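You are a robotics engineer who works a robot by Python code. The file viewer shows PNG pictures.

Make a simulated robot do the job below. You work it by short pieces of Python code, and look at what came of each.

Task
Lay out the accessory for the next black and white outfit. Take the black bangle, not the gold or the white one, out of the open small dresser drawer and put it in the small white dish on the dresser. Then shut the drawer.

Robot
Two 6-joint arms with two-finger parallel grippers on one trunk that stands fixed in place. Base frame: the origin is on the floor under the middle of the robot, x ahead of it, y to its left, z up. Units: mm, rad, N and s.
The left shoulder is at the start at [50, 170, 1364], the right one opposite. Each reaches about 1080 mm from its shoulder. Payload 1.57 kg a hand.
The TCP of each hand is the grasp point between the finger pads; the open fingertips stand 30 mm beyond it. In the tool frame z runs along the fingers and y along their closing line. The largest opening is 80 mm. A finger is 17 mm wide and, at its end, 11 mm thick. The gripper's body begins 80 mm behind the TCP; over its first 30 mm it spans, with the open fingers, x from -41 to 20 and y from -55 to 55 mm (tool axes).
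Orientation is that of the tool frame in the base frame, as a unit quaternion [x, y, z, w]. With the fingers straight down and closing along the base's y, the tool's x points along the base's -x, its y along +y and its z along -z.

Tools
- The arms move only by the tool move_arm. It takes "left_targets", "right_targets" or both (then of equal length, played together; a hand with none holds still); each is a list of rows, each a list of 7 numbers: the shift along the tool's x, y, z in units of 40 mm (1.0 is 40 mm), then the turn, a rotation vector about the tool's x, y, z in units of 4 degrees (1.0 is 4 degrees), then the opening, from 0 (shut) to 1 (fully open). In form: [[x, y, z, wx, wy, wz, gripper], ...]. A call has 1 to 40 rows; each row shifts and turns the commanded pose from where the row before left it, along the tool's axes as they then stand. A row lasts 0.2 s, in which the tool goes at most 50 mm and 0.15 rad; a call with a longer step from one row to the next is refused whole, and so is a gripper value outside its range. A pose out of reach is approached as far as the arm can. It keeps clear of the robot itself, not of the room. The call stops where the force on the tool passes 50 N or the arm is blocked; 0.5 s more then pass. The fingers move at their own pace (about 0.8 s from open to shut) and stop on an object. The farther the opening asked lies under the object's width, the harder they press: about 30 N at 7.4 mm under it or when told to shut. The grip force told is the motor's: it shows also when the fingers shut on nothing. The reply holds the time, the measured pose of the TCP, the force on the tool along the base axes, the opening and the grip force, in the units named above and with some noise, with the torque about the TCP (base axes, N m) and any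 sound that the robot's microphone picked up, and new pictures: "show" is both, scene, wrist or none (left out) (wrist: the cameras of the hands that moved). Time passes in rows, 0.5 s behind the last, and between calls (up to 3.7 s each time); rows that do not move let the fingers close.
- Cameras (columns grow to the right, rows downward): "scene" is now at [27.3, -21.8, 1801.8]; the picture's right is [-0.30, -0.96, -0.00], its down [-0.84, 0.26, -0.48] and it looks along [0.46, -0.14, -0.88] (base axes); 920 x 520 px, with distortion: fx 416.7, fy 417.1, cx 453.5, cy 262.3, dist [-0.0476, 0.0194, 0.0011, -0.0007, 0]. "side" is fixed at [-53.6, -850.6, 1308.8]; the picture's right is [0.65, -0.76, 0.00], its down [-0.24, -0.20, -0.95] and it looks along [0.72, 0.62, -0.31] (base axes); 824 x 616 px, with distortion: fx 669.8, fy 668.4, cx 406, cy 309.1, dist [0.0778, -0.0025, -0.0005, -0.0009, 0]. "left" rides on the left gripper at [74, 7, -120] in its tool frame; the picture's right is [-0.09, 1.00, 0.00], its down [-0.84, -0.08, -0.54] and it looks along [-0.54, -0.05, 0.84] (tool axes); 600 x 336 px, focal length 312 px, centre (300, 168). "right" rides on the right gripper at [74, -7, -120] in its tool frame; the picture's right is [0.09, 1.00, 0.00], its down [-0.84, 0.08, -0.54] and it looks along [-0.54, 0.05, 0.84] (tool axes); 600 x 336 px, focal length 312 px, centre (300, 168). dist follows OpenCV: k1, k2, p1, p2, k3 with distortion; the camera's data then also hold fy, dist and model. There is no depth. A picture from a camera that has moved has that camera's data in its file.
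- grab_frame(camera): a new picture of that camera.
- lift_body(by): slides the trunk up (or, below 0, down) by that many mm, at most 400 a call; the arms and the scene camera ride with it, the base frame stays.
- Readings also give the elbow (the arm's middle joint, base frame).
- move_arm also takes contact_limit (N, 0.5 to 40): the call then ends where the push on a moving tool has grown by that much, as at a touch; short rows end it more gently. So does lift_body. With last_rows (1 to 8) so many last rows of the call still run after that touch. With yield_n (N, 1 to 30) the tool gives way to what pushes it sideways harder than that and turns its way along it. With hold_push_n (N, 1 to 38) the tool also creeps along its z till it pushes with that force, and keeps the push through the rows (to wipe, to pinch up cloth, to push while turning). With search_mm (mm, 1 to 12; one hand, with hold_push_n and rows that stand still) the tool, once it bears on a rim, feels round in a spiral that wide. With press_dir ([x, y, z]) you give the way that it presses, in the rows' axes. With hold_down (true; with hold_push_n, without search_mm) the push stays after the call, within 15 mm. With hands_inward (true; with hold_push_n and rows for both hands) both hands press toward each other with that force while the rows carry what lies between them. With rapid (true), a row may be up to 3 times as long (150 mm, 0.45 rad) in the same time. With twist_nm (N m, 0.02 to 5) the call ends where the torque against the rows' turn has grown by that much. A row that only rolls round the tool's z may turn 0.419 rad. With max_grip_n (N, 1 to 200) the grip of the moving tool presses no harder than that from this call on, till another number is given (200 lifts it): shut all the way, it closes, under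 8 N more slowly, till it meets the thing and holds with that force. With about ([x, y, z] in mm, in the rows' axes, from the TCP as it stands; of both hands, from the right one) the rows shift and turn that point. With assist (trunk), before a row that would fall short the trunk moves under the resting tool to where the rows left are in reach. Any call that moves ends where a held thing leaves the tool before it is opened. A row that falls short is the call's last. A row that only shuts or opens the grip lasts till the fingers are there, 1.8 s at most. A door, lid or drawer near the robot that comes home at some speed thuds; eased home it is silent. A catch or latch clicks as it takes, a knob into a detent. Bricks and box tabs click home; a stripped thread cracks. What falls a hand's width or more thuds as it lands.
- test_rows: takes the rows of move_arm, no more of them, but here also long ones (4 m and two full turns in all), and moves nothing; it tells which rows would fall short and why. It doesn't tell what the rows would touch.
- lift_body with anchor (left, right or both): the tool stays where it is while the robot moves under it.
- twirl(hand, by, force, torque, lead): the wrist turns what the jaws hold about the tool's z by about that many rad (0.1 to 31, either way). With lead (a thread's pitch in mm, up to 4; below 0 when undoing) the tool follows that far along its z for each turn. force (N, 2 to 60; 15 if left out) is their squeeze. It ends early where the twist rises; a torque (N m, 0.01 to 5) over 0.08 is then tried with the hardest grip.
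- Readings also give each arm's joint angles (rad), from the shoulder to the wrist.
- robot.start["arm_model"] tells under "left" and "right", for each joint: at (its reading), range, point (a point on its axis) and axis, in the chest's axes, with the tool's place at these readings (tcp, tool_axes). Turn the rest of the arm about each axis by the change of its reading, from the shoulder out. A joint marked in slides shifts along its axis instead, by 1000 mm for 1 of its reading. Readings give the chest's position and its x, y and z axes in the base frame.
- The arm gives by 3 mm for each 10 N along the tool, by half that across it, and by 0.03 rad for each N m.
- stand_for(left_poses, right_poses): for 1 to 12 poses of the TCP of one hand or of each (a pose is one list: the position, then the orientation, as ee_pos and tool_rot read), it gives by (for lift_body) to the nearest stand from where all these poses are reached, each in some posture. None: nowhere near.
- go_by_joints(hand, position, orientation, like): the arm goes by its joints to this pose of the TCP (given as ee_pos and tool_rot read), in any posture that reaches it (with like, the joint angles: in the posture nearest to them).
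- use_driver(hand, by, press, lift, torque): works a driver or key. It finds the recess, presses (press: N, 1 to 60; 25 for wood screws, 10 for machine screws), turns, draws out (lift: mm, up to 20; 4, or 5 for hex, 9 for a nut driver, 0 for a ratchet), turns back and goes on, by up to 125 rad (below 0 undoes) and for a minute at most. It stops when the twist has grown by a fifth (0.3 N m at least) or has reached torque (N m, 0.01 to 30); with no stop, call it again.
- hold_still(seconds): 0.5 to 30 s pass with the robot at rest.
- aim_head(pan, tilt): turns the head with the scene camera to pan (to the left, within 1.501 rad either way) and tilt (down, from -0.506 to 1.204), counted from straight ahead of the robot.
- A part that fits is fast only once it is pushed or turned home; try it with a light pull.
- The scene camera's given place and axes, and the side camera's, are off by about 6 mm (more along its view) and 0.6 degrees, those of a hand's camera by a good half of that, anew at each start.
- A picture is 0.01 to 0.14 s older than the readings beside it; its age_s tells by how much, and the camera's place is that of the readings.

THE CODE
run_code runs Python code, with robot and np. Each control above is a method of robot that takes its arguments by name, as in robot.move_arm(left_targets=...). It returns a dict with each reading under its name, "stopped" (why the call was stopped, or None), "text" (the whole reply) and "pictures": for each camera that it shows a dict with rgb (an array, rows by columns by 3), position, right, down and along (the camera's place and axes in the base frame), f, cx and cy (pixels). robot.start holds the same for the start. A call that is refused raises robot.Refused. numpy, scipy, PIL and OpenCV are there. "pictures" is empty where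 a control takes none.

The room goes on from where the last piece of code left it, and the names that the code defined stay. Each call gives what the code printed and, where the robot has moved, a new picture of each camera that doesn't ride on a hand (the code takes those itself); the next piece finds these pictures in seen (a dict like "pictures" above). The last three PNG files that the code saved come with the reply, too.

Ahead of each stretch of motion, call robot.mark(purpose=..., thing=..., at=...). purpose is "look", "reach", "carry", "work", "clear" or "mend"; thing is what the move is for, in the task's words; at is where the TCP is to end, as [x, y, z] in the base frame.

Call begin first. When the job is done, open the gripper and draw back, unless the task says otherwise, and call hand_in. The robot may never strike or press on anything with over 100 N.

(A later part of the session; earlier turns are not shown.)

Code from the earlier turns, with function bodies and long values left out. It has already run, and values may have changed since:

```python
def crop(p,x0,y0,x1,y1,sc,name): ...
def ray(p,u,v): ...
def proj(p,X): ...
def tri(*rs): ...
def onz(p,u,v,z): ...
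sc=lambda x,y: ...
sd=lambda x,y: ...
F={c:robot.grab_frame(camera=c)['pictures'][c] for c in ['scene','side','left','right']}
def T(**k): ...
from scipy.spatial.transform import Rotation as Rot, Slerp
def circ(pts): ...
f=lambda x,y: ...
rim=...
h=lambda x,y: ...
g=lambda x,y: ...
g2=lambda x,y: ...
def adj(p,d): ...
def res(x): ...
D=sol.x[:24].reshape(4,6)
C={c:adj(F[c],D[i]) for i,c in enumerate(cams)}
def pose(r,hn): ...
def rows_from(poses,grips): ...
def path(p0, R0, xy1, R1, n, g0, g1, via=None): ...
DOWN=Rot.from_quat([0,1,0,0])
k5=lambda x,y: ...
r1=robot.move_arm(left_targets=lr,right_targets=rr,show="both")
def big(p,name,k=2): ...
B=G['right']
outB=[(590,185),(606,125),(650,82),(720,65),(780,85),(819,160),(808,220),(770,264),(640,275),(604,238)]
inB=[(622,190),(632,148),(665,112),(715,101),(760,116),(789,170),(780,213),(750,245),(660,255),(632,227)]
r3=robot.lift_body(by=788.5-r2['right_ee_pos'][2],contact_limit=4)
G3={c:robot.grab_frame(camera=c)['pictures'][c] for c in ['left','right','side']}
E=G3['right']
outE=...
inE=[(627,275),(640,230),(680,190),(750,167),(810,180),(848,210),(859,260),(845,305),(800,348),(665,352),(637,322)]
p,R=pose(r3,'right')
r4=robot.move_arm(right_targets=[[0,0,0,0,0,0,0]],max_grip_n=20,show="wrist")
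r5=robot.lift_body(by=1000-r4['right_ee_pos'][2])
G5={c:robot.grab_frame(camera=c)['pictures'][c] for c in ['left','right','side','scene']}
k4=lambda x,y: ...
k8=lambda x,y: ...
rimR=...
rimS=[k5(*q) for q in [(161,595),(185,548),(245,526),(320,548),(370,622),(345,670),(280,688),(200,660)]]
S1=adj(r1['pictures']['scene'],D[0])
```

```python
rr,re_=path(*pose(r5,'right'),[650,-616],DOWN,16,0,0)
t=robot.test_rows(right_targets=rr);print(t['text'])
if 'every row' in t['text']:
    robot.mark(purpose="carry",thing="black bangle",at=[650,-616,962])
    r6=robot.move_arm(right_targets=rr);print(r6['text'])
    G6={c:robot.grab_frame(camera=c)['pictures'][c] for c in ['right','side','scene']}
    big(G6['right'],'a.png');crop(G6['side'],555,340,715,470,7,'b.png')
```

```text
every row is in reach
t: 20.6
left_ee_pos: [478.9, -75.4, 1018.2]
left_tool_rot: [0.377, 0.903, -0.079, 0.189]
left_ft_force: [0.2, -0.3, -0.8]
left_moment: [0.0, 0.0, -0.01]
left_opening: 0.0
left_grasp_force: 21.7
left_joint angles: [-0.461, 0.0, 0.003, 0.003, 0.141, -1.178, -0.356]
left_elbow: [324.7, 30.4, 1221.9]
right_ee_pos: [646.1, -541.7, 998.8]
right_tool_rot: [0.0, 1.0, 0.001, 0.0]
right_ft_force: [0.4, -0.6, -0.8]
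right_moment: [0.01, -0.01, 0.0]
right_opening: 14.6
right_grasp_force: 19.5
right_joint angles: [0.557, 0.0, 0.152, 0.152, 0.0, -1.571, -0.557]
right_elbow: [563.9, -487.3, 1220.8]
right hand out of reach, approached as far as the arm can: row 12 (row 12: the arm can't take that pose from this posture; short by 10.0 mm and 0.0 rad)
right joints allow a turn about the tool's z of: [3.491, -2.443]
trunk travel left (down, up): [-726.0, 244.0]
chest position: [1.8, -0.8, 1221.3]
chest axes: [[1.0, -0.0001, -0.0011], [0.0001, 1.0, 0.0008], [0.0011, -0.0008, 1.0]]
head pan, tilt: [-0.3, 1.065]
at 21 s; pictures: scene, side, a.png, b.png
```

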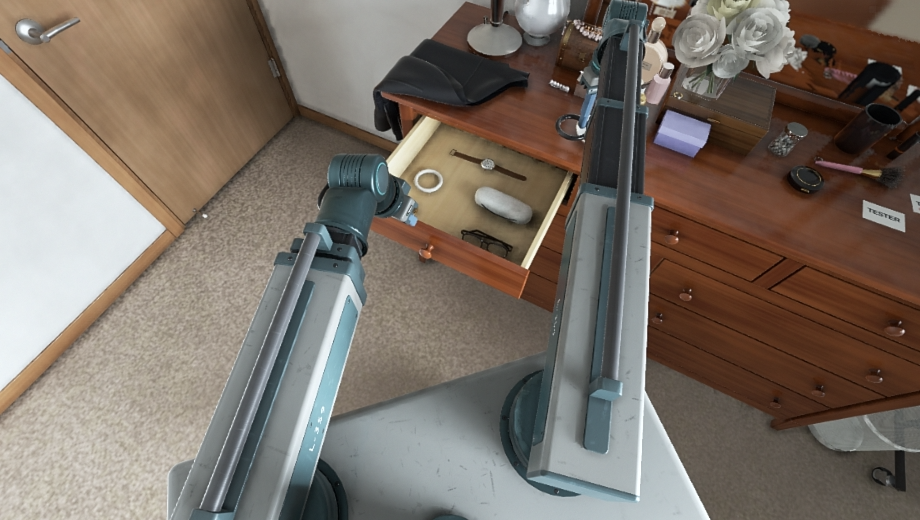

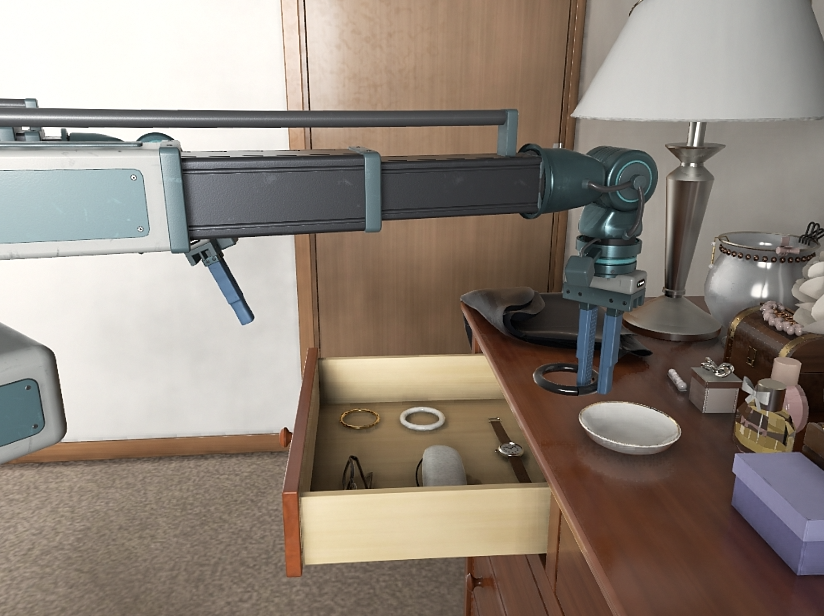

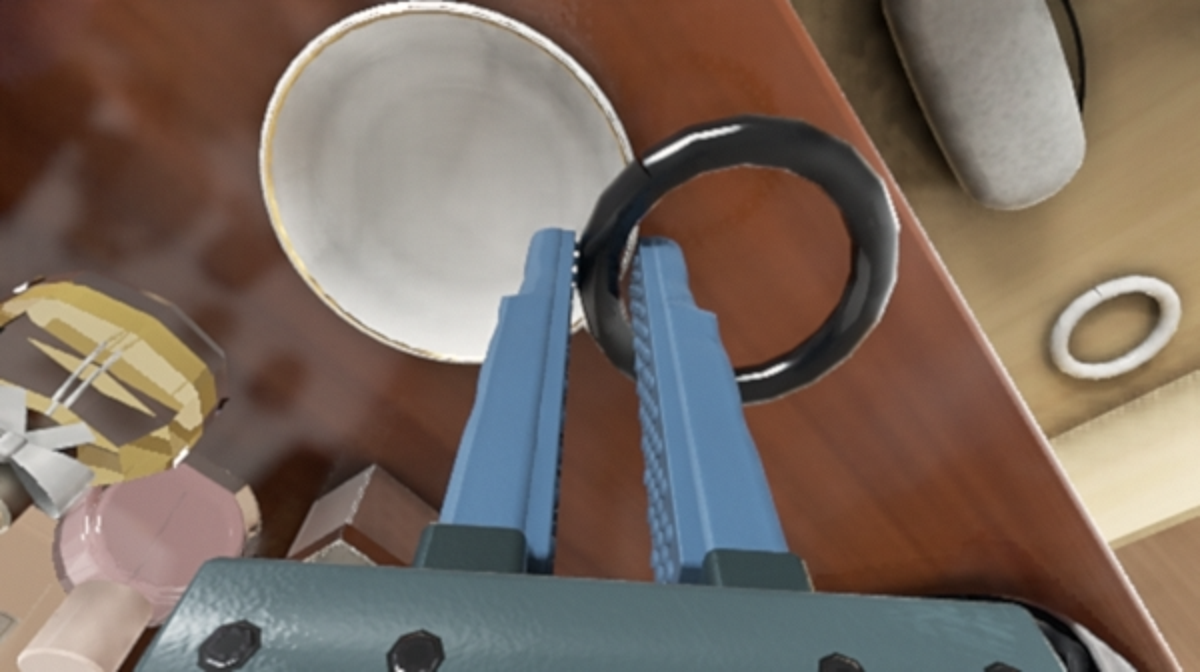

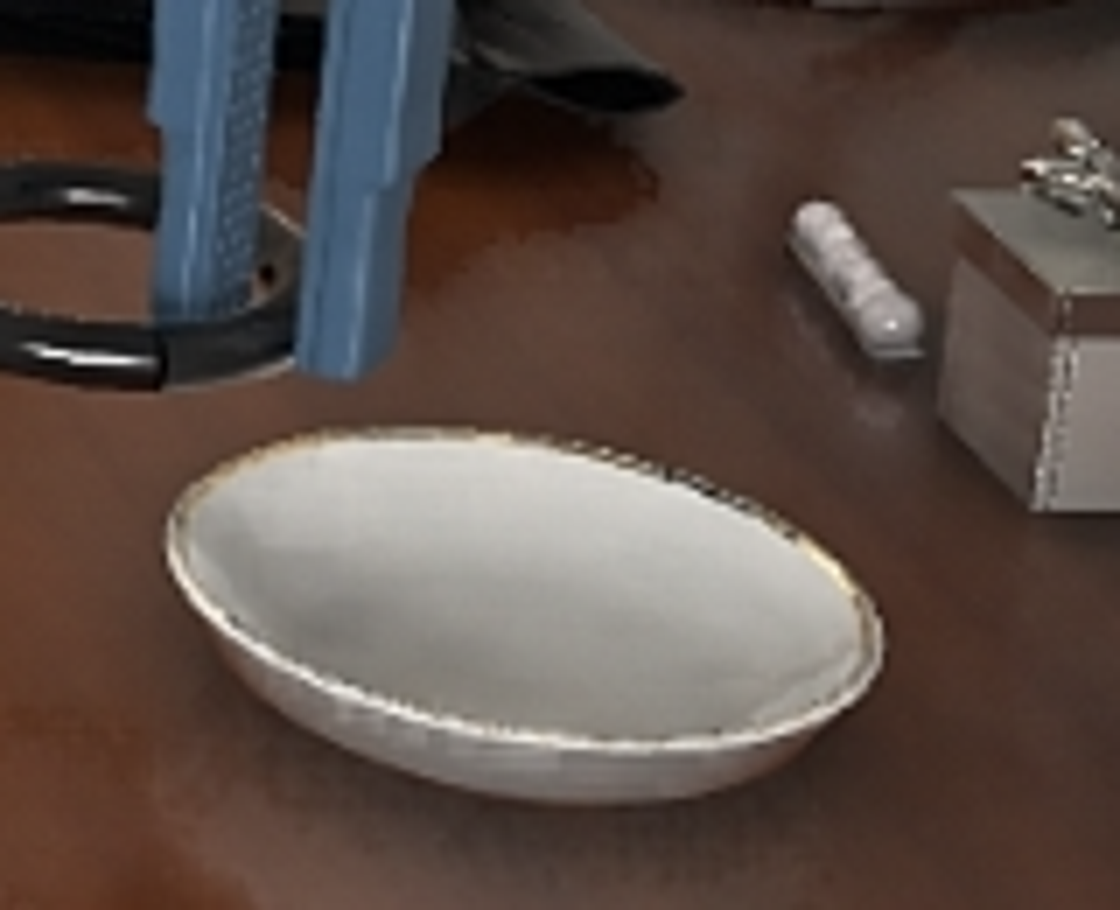

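```python
H=G6['right']
rimH=[(259,160),(272,95),(320,35),(410,1),(500,12),(580,62),(625,130),(272,235),(320,302),(390,348),(460,364),(580,328)]
for z in [936,938,940,942,944]:
    print(z,[circ([onz(c,*q,z) for q in Q])[:2] for c,Q in [(H,[h(*q) for q in rimH]),(C['side'],[f(*q) for q in rim])]])
p,R=pose(r6,'right')
ringH=[(578,262),(595,208),(640,158),(690,127),(750,114),(810,124),(860,152),(890,190),(899,235),(890,295),(858,348),(810,384),(750,403),(625,373),(592,335)]
print('ring',circ([onz(H,*h(*q),p[2]-26) for q in ringH])[:2],p)
print('outer tip',(proj(C['side'],p+R.apply([0,-12.8,30]))+.5-[555,340])*7)
rr,re_=path(*pose(r6,'right'),[650,-616],DOWN,6,0,0)
print(np.round(rr,3));T(right_targets=rr)
```

```text
936 [(array([ 651.1, -587.6]), np.float64(58.3)), (array([ 656.8, -584.3]), np.float64(57.3))]
938 [(array([ 650.3, -587.2]), np.float64(57.7)), (array([ 653. , -585.7]), np.float64(57.0))]
940 [(array([ 649.5, -586.8]), np.float64(57.1)), (array([ 649.2, -587.1]), np.float64(56.7))]
942 [(array([ 648.6, -586.3]), np.float64(56.4)), (array([ 645.4, -588.6]), np.float64(56.4))]
944 [(array([ 647.8, -585.9]), np.float64(55.8)), (array([ 641.6, -590. ]), np.float64(56.1))]
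ring (array([ 648.5, -505.4]), np.float64(42.5)) [ 646.1 -541.7  998.8]
outer tip [[334.48545125 371.00484103]]
[[-0.007 -0.138 -0.     0.002  0.     0.     0.   ]
 [-0.018 -0.344 -0.001  0.005  0.     0.     0.   ]
 [-0.023 -0.447 -0.001  0.007  0.     0.     0.   ]
 [-0.023 -0.447 -0.     0.007  0.     0.     0.   ]
 [-0.018 -0.344 -0.     0.005  0.     0.     0.   ]
 [-0.007 -0.138 -0.     0.002  0.     0.     0.   ]]
every row is in reach
at 21 s; pictures: scene, side
```

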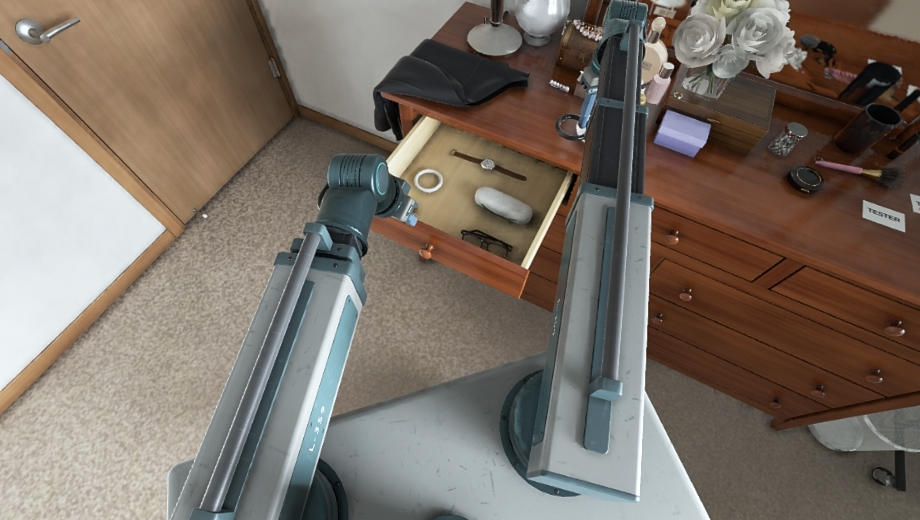

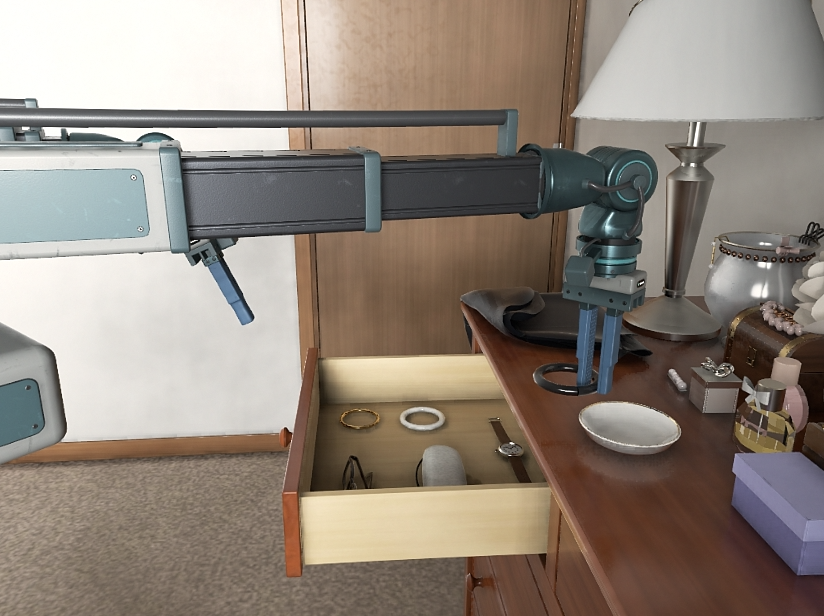

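```python
rr,re_=path(*pose(r6,'right'),[648.5,-615],DOWN,6,0,0)
robot.mark(purpose="carry",thing="black bangle",at=[648.5,-615,962])
r7=robot.move_arm(right_targets=rr);print(r7['text'])
if np.linalg.norm(np.array(r7['right_ee_pos'])[:2]-[648.5,-615])<3:
    r8=robot.lift_body(by=962-r7['right_ee_pos'][2],contact_limit=2);print(r8['text'])
G8={c:robot.grab_frame(camera=c)['pictures'][c] for c in ['right','side','scene']}
big(G8['right'],'a.png');crop(G8['side'],555,340,715,470,7,'b.png')
```

```text
t: 22.2
left_ee_pos: [478.9, -75.4, 1018.2]
left_tool_rot: [0.377, 0.903, -0.079, 0.189]
left_ft_force: [-0.1, 0.3, -0.5]
left_moment: [0.0, -0.03, 0.02]
left_opening: 0.0
left_grasp_force: 21.9
left_joint angles: [-0.461, 0.0, 0.003, 0.003, 0.141, -1.178, -0.356]
left_elbow: [324.7, 30.4, 1221.9]
right_ee_pos: [648.9, -615.3, 999.5]
right_tool_rot: [0.0, 1.0, -0.004, 0.001]
right_ft_force: [0.4, 0.5, 0.1]
right_moment: [-0.03, 0.03, -0.01]
right_opening: 14.6
right_grasp_force: 18.9
right_joint angles: [0.637, 0.0, 0.171, 0.171, -0.003, -1.562, -0.637]
right_elbow: [568.8, -549.6, 1221.4]
right joints allow a turn about the tool's z of: [3.491, -2.269]
trunk travel left (down, up): [-726.0, 244.0]
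chest position: [1.7, -0.9, 1221.3]
chest axes: [[1.0, 0.0, -0.001], [0.0, 1.0, 0.0009], [0.001, -0.0009, 1.0]]
head pan, tilt: [-0.3, 1.065]
t: 25.0
left_ee_pos: [479.4, -75.1, 985.4]
left_tool_rot: [0.377, 0.903, -0.079, 0.189]
left_ft_force: [0.3, 0.0, -0.1]
left_moment: [0.01, 0.03, 0.03]
left_opening: 0.0
left_grasp_force: 22.1
left_joint angles: [-0.463, 0.0, 0.003, 0.003, 0.141, -1.178, -0.356]
left_elbow: [327.1, 32.7, 1189.5]
right_ee_pos: [647.9, -615.2, 964.2]
right_tool_rot: [0.0, 1.0, -0.001, 0.002]
right_ft_force: [-0.4, -0.8, -0.1]
right_moment: [0.01, -0.02, 0.0]
right_opening: 14.6
right_grasp_force: 19.8
right_joint angles: [0.637, 0.0, 0.171, 0.171, -0.003, -1.564, -0.637]
right_elbow: [568.1, -551.8, 1188.6]
trunk travel left (down, up): [-692.0, 278.0]
chest position: [0.8, -1.7, 1187.0]
chest axes: [[1.0, 0.0, -0.001], [0.0, 1.0, 0.001], [0.001, -0.001, 1.0]]
head pan, tilt: [-0.3, 1.065]
stopped: the force on the tool changed by as much as was asked; the commanded pose is now the measured one
at 25 s; pictures: scene, side, a.png, b.png
```

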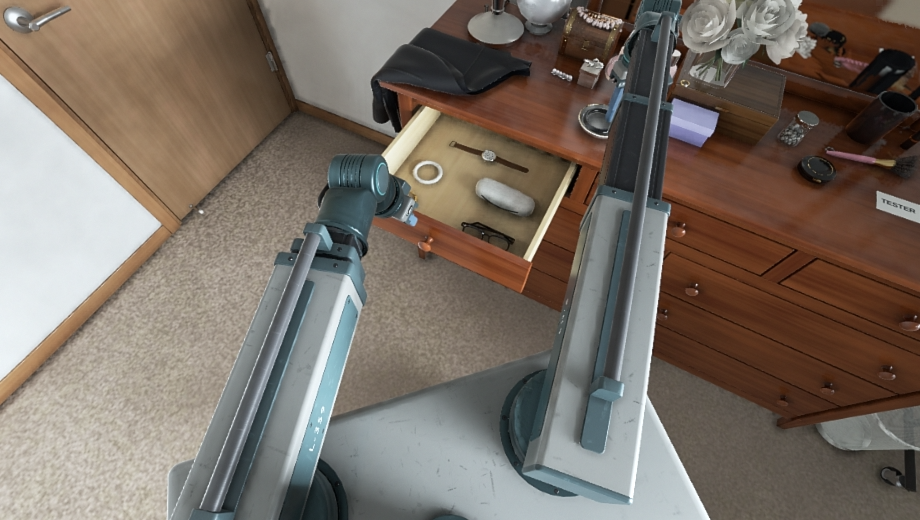

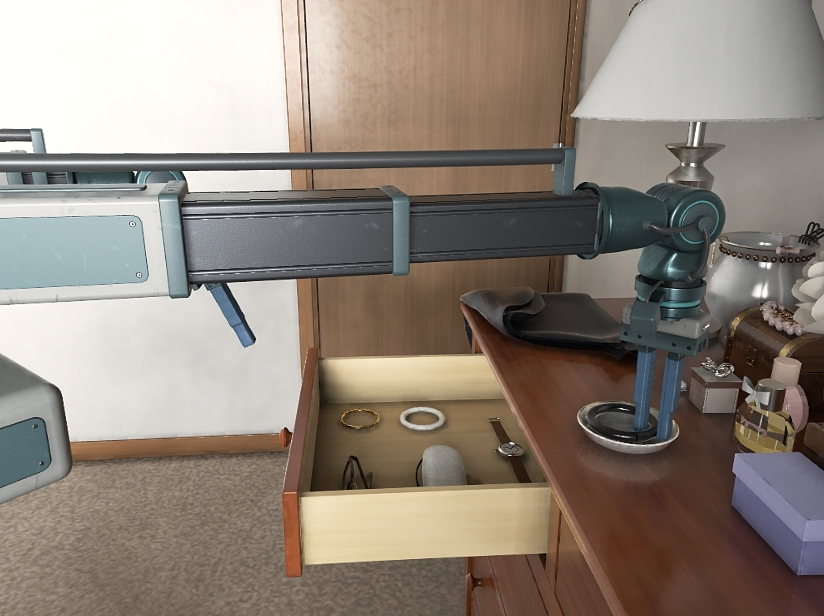

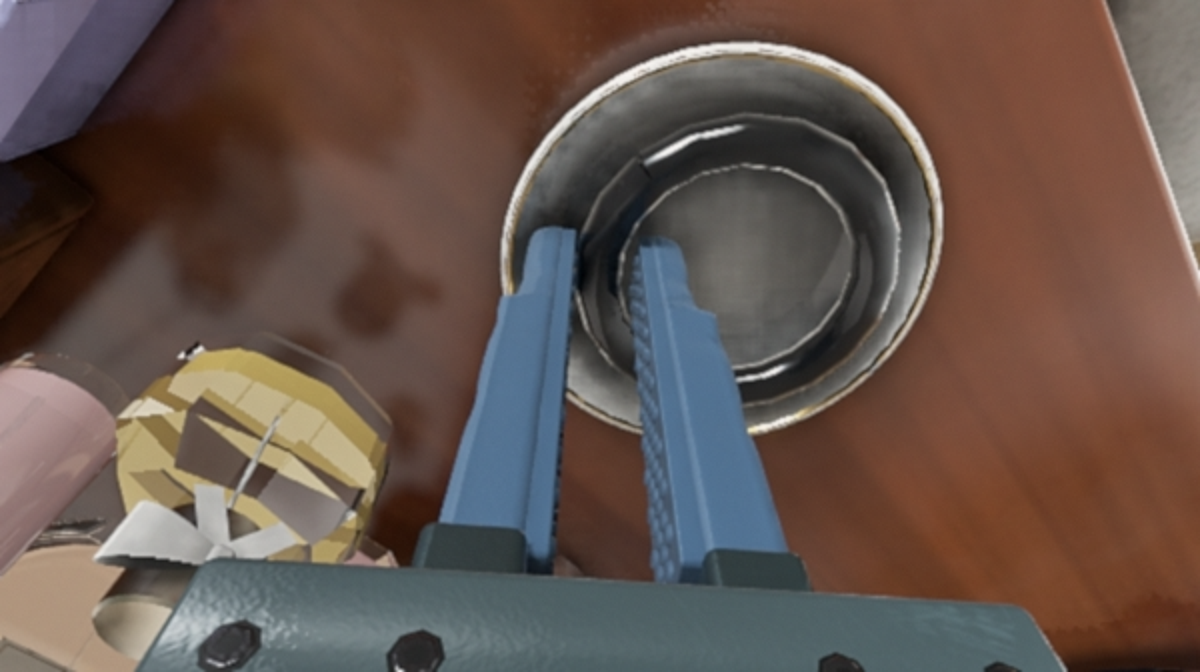

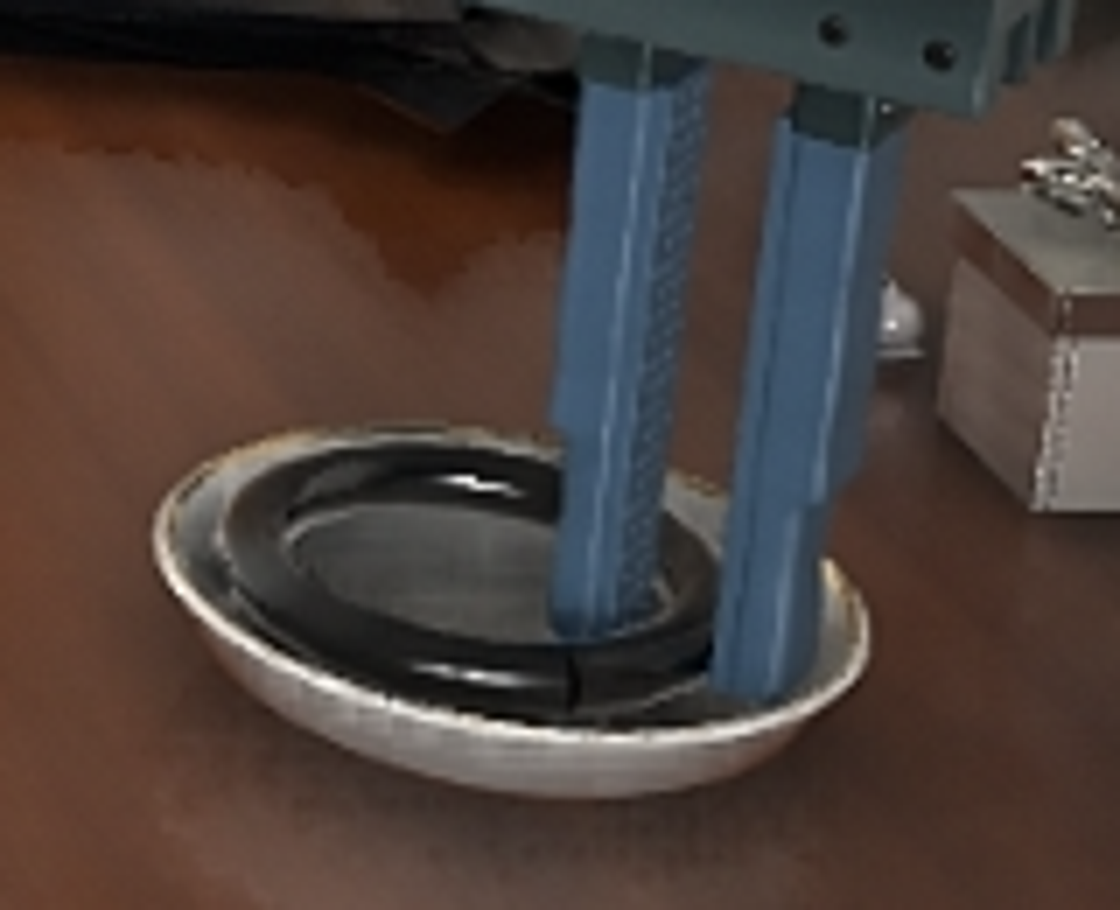

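```python
robot.mark(purpose="clear",thing="black bangle",at=[648,-615,1005])
r9=robot.move_arm(right_targets=[[0,0,0,0,0,0,0.27]],show="wrist");print(r9['text'])
G9={c:robot.grab_frame(camera=c)['pictures'][c] for c in ['right','side']}
big(G9['right'],'a.png');crop(G9['side'],555,340,715,470,7,'b.png')
```

```text
t: 25.7
left_ee_pos: [479.5, -75.0, 985.4]
left_tool_rot: [0.377, 0.903, -0.079, 0.189]
left_ft_force: [0.9, -0.2, -0.5]
left_mean force: [-0.25, 0.15, 0.14]
left_moment: [-0.01, -0.01, -0.04]
left_opening: 0.0
left_grasp_force: 22.0
left_joint angles: [-0.463, 0.0, 0.003, 0.003, 0.141, -1.178, -0.356]
left_elbow: [327.1, 32.7, 1189.5]
right_ee_pos: [648.8, -615.2, 965.8]
right_tool_rot: [0.001, 1.0, -0.001, 0.001]
right_ft_force: [0.3, 0.0, -0.4]
right_mean force: [-0.02, -0.14, 0.21]
right_moment: [0.0, 0.01, 0.0]
right_opening: 21.6
right_grasp_force: 0.2
right_joint angles: [0.639, 0.0, 0.171, 0.171, -0.003, -1.566, -0.637]
right_elbow: [568.1, -551.8, 1188.6]
right joints allow a turn about the tool's z of: [3.491, -2.269]
trunk travel left (down, up): [-692.0, 278.0]
chest position: [0.9, -1.6, 1187.0]
chest axes: [[1.0, 0.0, -0.0011], [0.0, 1.0, 0.001], [0.0011, -0.001, 1.0]]
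head pan, tilt: [-0.3, 1.065]
at 26 s; pictures: scene, side, a.png, b.png
```

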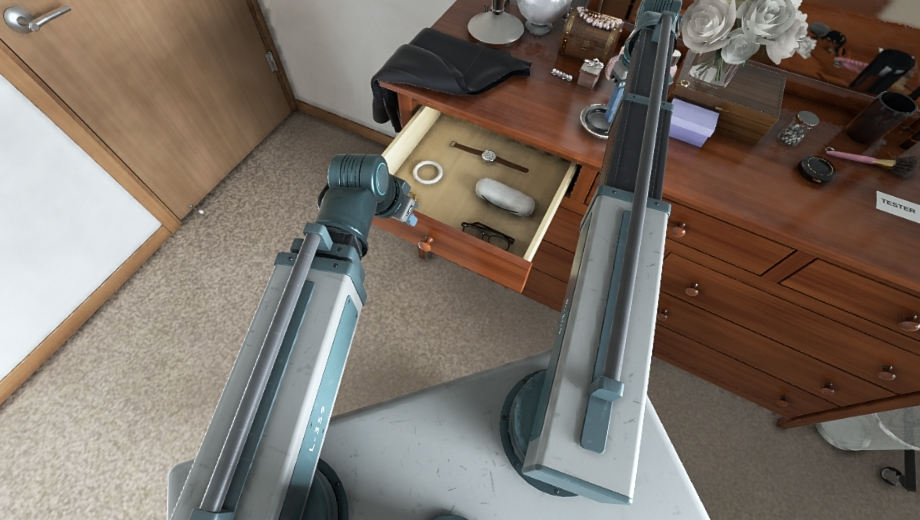

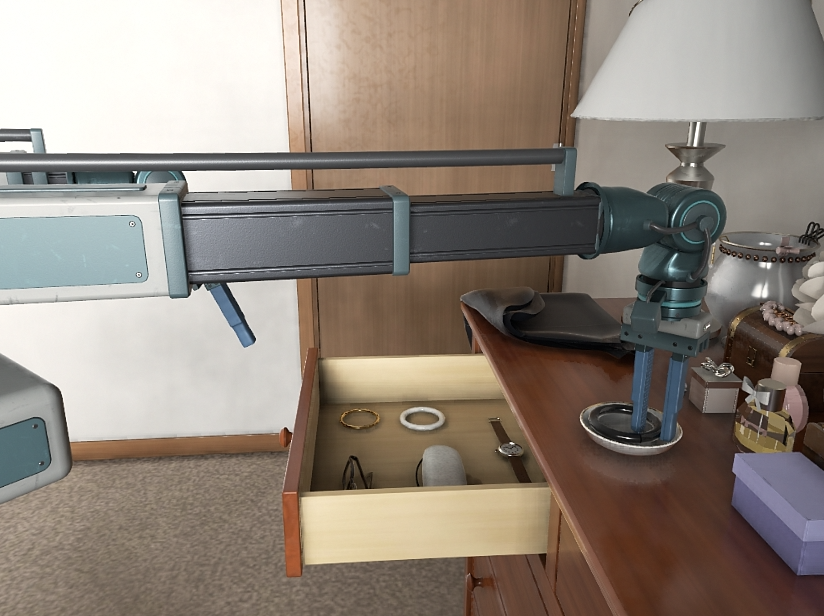

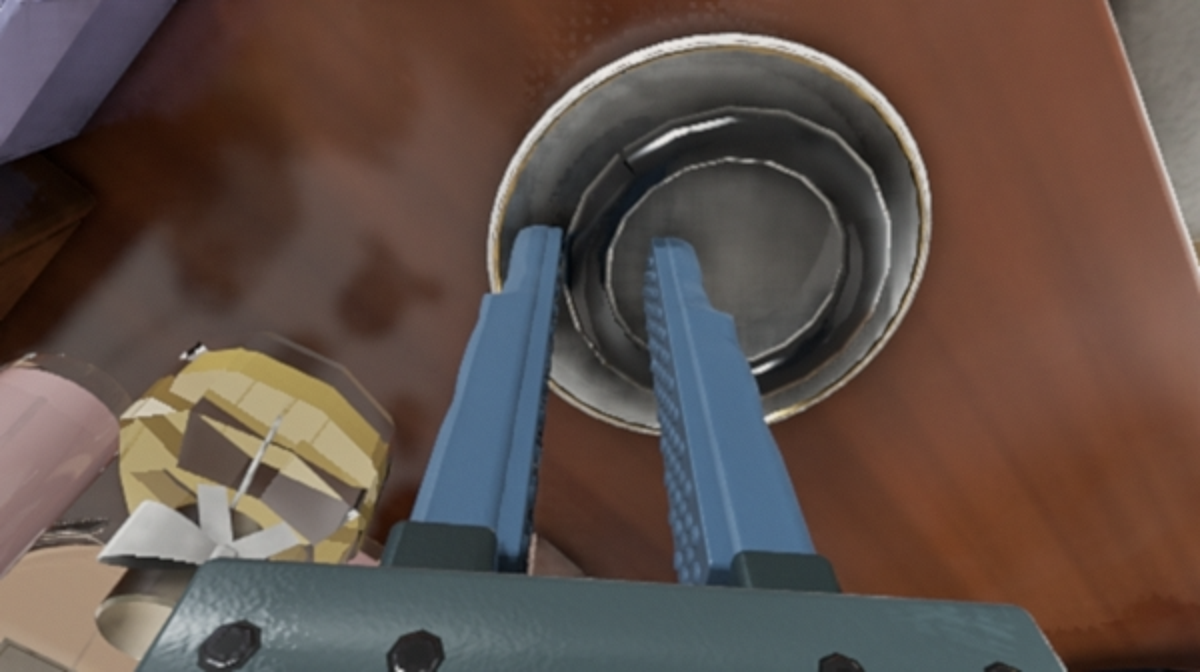

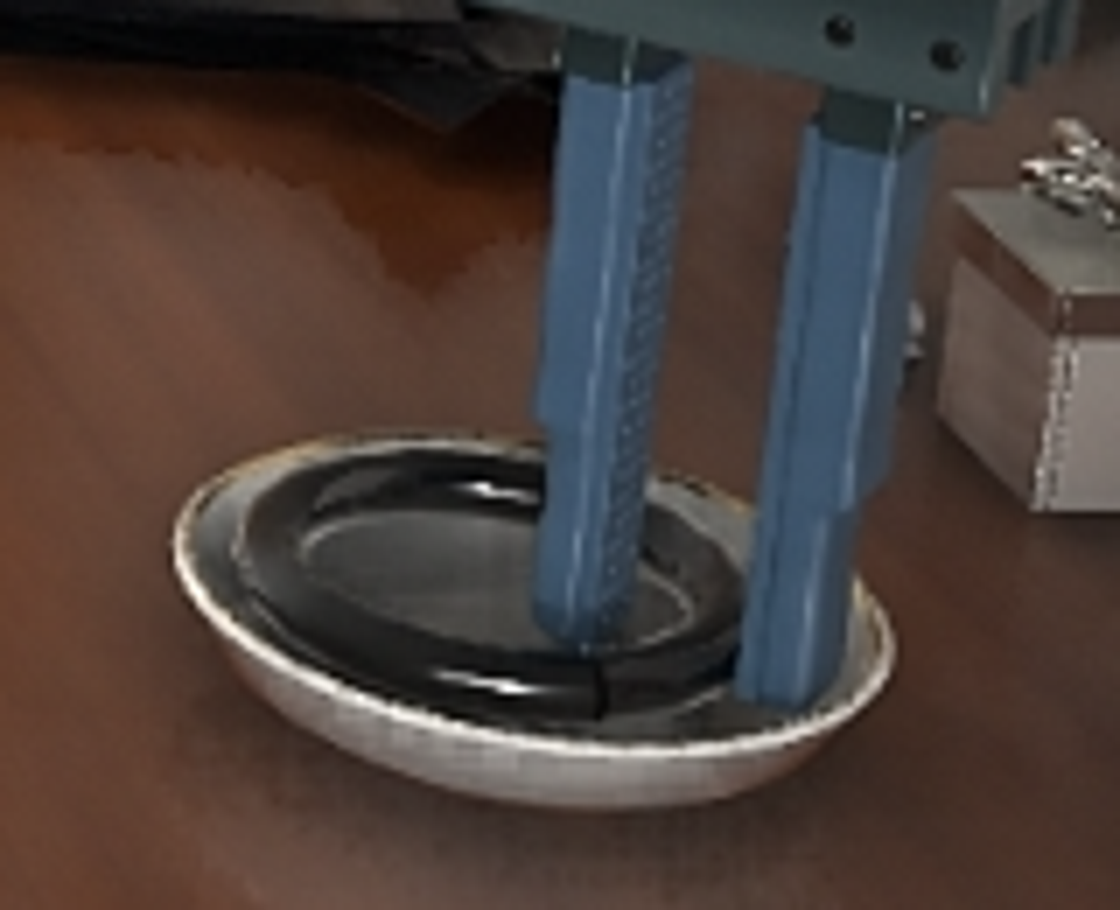

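```python
robot.mark(purpose="clear",thing="black bangle",at=[335,-485,996])
r10=robot.lift_body(by=30);print(r10['right_ee_pos'],r10['right_ft_force'],r10['stopped'])
G10={c:robot.grab_frame(camera=c)['pictures'][c] for c in ['right','side']}
big(G10['right'],'a.png');crop(G10['side'],555,340,715,470,7,'b.png')
rr,re_=path(*pose(r10,'right'),[335,-485],DOWN,13,0.27,1)
T(right_targets=rr)
```

```text
[647.4, -614.3, 994.3] [-0.4, 0.1, -0.2] None
every row is in reach
at 27 s; pictures: scene, side, a.png, b.png
```

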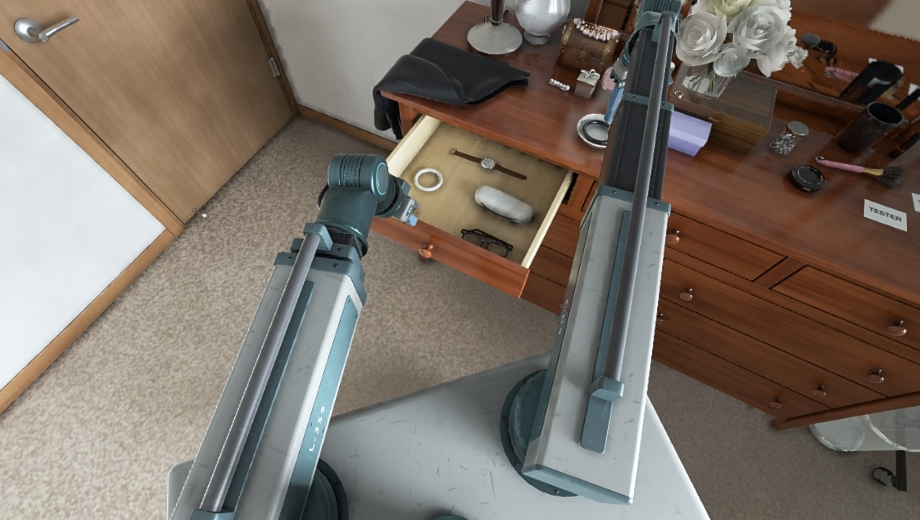

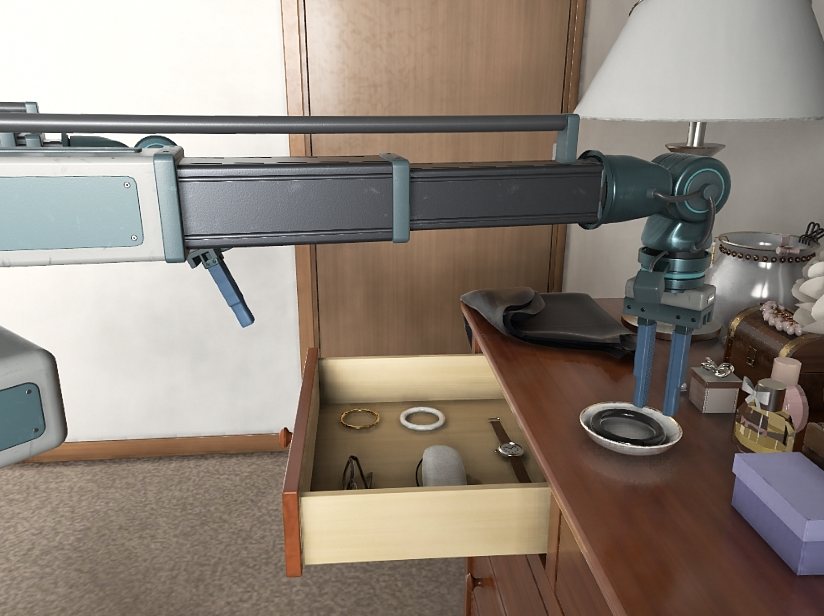

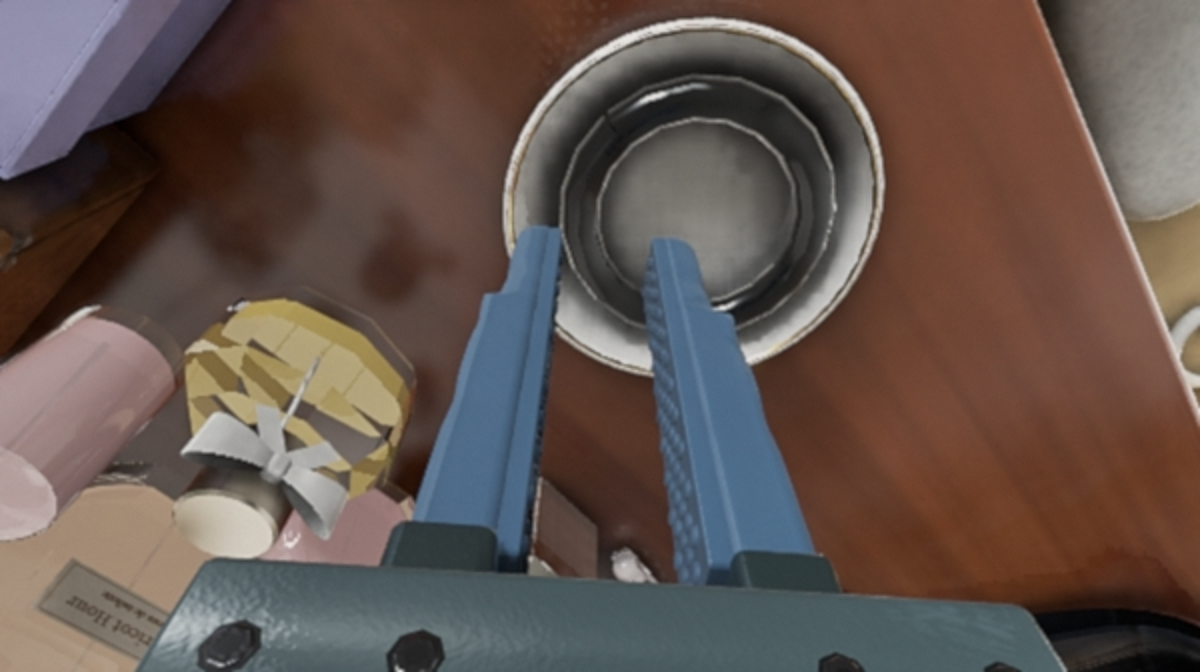

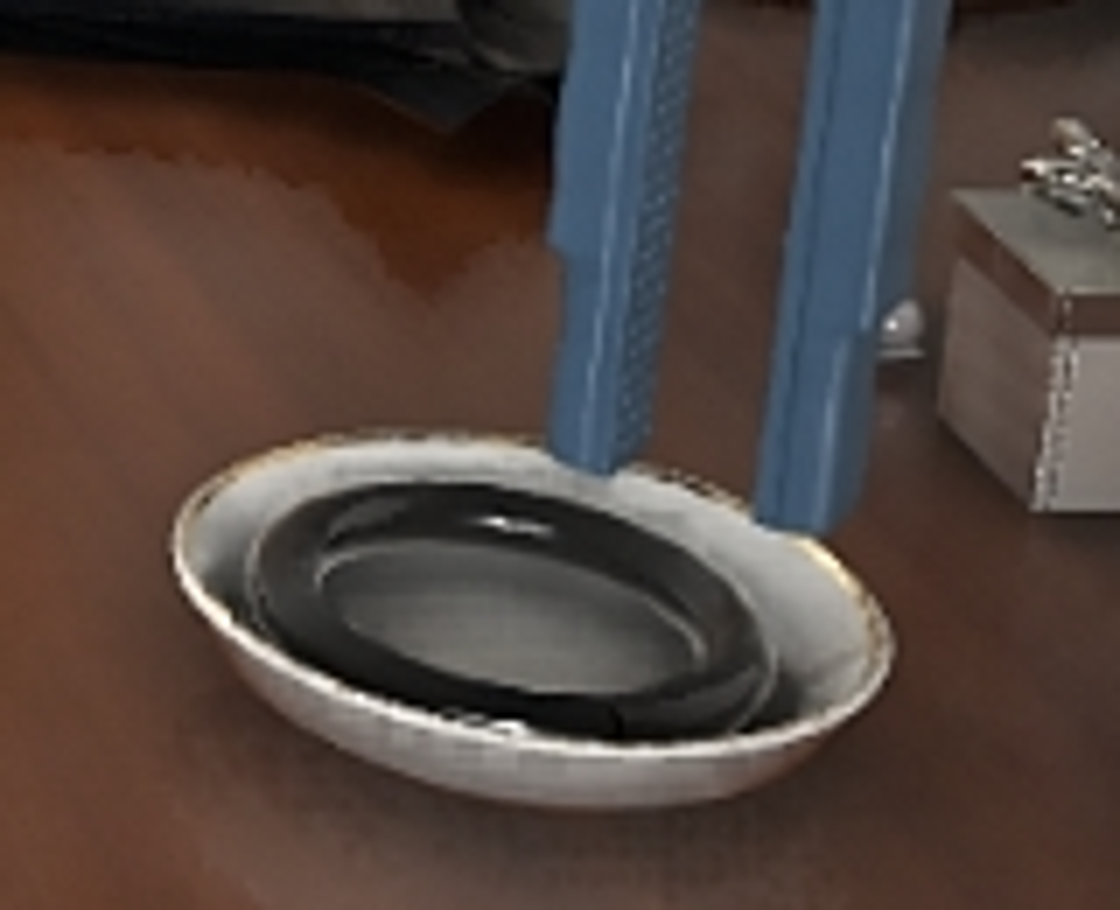

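```python
robot.mark(purpose="clear",thing="black bangle",at=[335,-485,995])
r11=robot.move_arm(right_targets=rr);print(r11['text'])
if np.linalg.norm(np.array(r11['right_ee_pos'])[:2]-[335,-485])<25:
    robot.mark(purpose="reach",thing="drawer",at=[479,-75,827])
    r12=robot.lift_body(by=827-r11['left_ee_pos'][2]);print(r12['text'])
G12={c:robot.grab_frame(camera=c)['pictures'][c] for c in ['right','left']}
big(G12['right'],'a.png');big(G12['left'],'b.png')
```

```text
t: 28.8
left_ee_pos: [479.2, -76.1, 1015.2]
left_tool_rot: [0.377, 0.903, -0.079, 0.19]
left_ft_force: [0.1, 0.0, -0.3]
left_moment: [0.02, -0.01, 0.04]
left_opening: 0.0
left_grasp_force: 22.1
left_joint angles: [-0.461, 0.0, 0.003, 0.003, 0.141, -1.176, -0.356]
left_elbow: [326.7, 34.3, 1217.7]
right_ee_pos: [458.4, -535.5, 995.9]
right_tool_rot: [0.001, 1.0, -0.001, 0.003]
right_ft_force: [0.0, -0.1, 0.0]
right_moment: [-0.01, 0.03, 0.03]
right_opening: 71.5
right_grasp_force: 0.0
right_joint angles: [0.73, 0.0, 0.073, 0.073, 0.0, -1.564, -0.728]
right_elbow: [382.1, -466.0, 1216.6]
right hand out of reach, approached as far as the arm can: row 8 (row 8: the arm can't take that pose from this posture; short by 19.0 mm and 0.0 rad)
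right joints allow a turn about the tool's z of: [3.665, -2.269]
trunk travel left (down, up): [-722.0, 248.0]
chest position: [1.5, -0.8, 1216.1]
chest axes: [[1.0, 0.0, -0.0009], [0.0, 1.0, 0.0009], [0.0009, -0.0009, 1.0]]
head pan, tilt: [-0.3, 1.065]
at 29 s; pictures: scene, side, a.png, b.png
```

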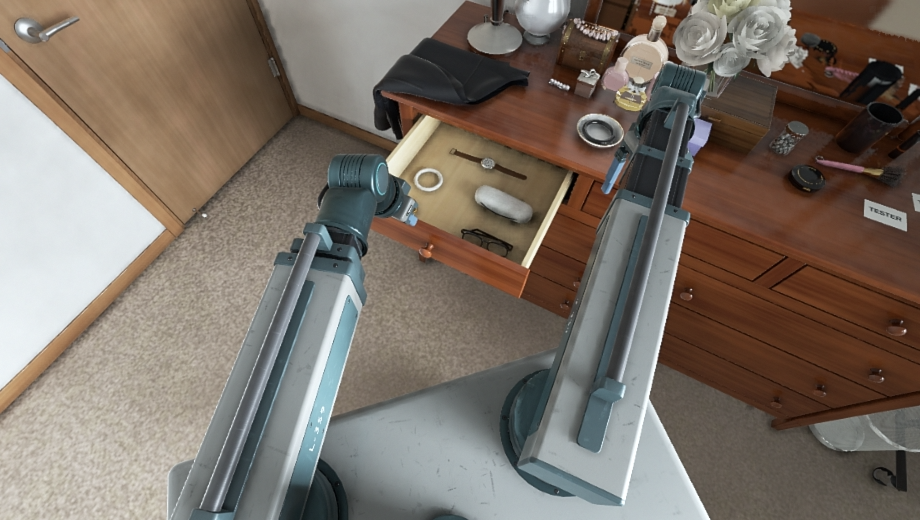

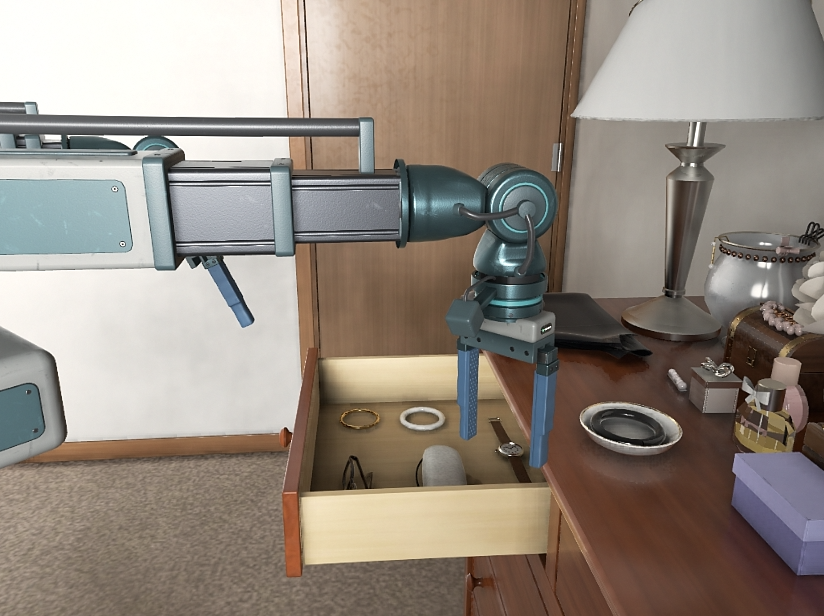

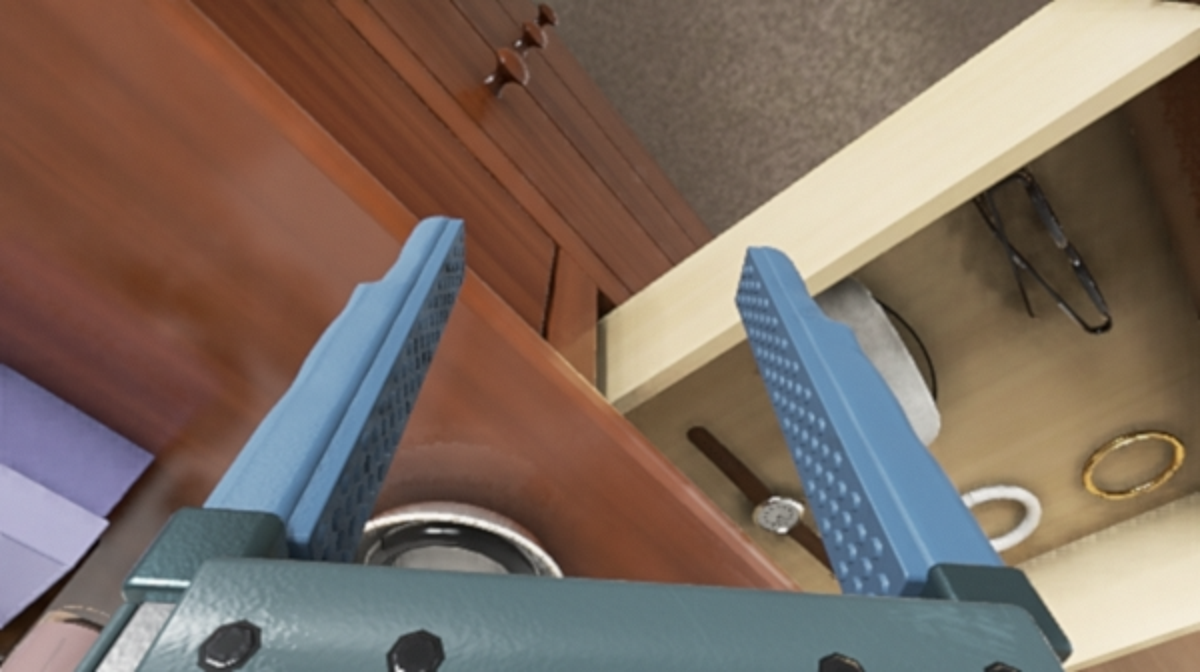

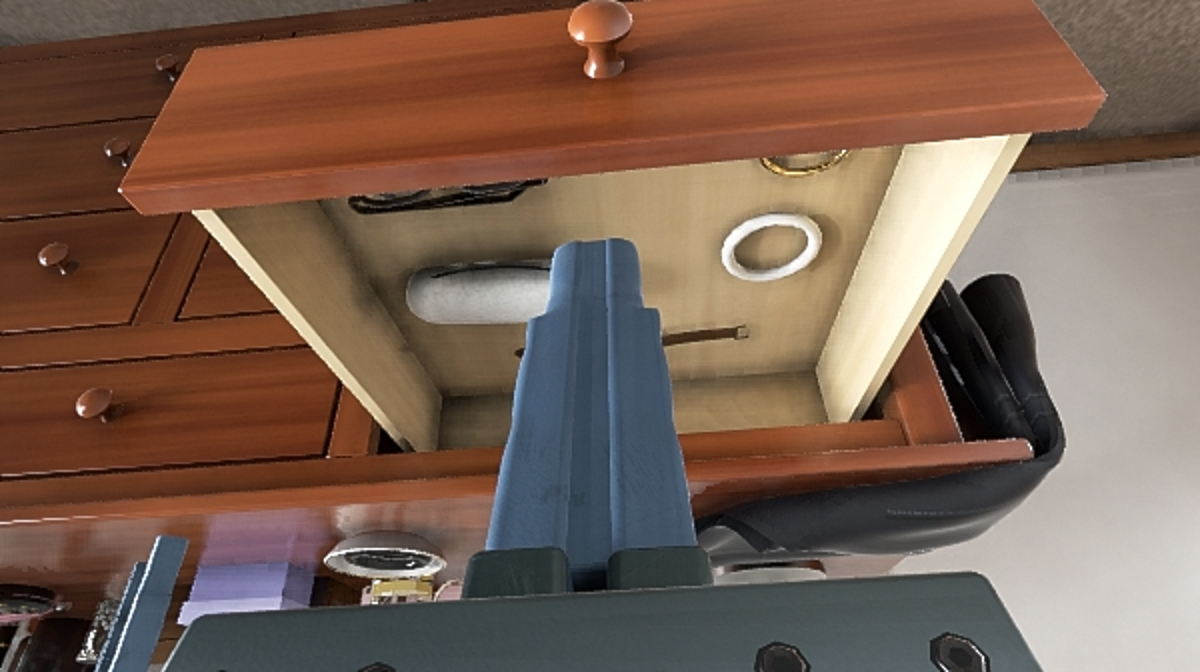

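```python
def slope(rows,R0,dz):
    rows=np.array(rows,float);ln=np.linalg.norm(rows[:,:3],axis=1);R=R0
    for i in range(len(rows)):
        rows[i,:3]+=R.inv().apply([0,0,dz/40*ln[i]/ln.sum()]);R=R*Rot.from_rotvec(np.radians(rows[i,3:6]*4))
    return rows.tolist()
def window(rows,R0,hn,rng=np.arange(-6,6.1,.5)):
    return [float(dz) for dz in rng if 'every row' in robot.test_rows(**{hn+'_targets':slope(rows,R0,dz)})['text']]
p,R=pose(r11,'right')
rr,re_=path(p,R,[345,-490],DOWN,6,0.9,1)
w=window(rr,R,'right');print(w)
```

```text
[-5.0, -4.5, -4.0, -3.5, -3.0, -2.5, -2.0, -1.5, -1.0, -0.5]
at 29 s; pictures: scene, side
```

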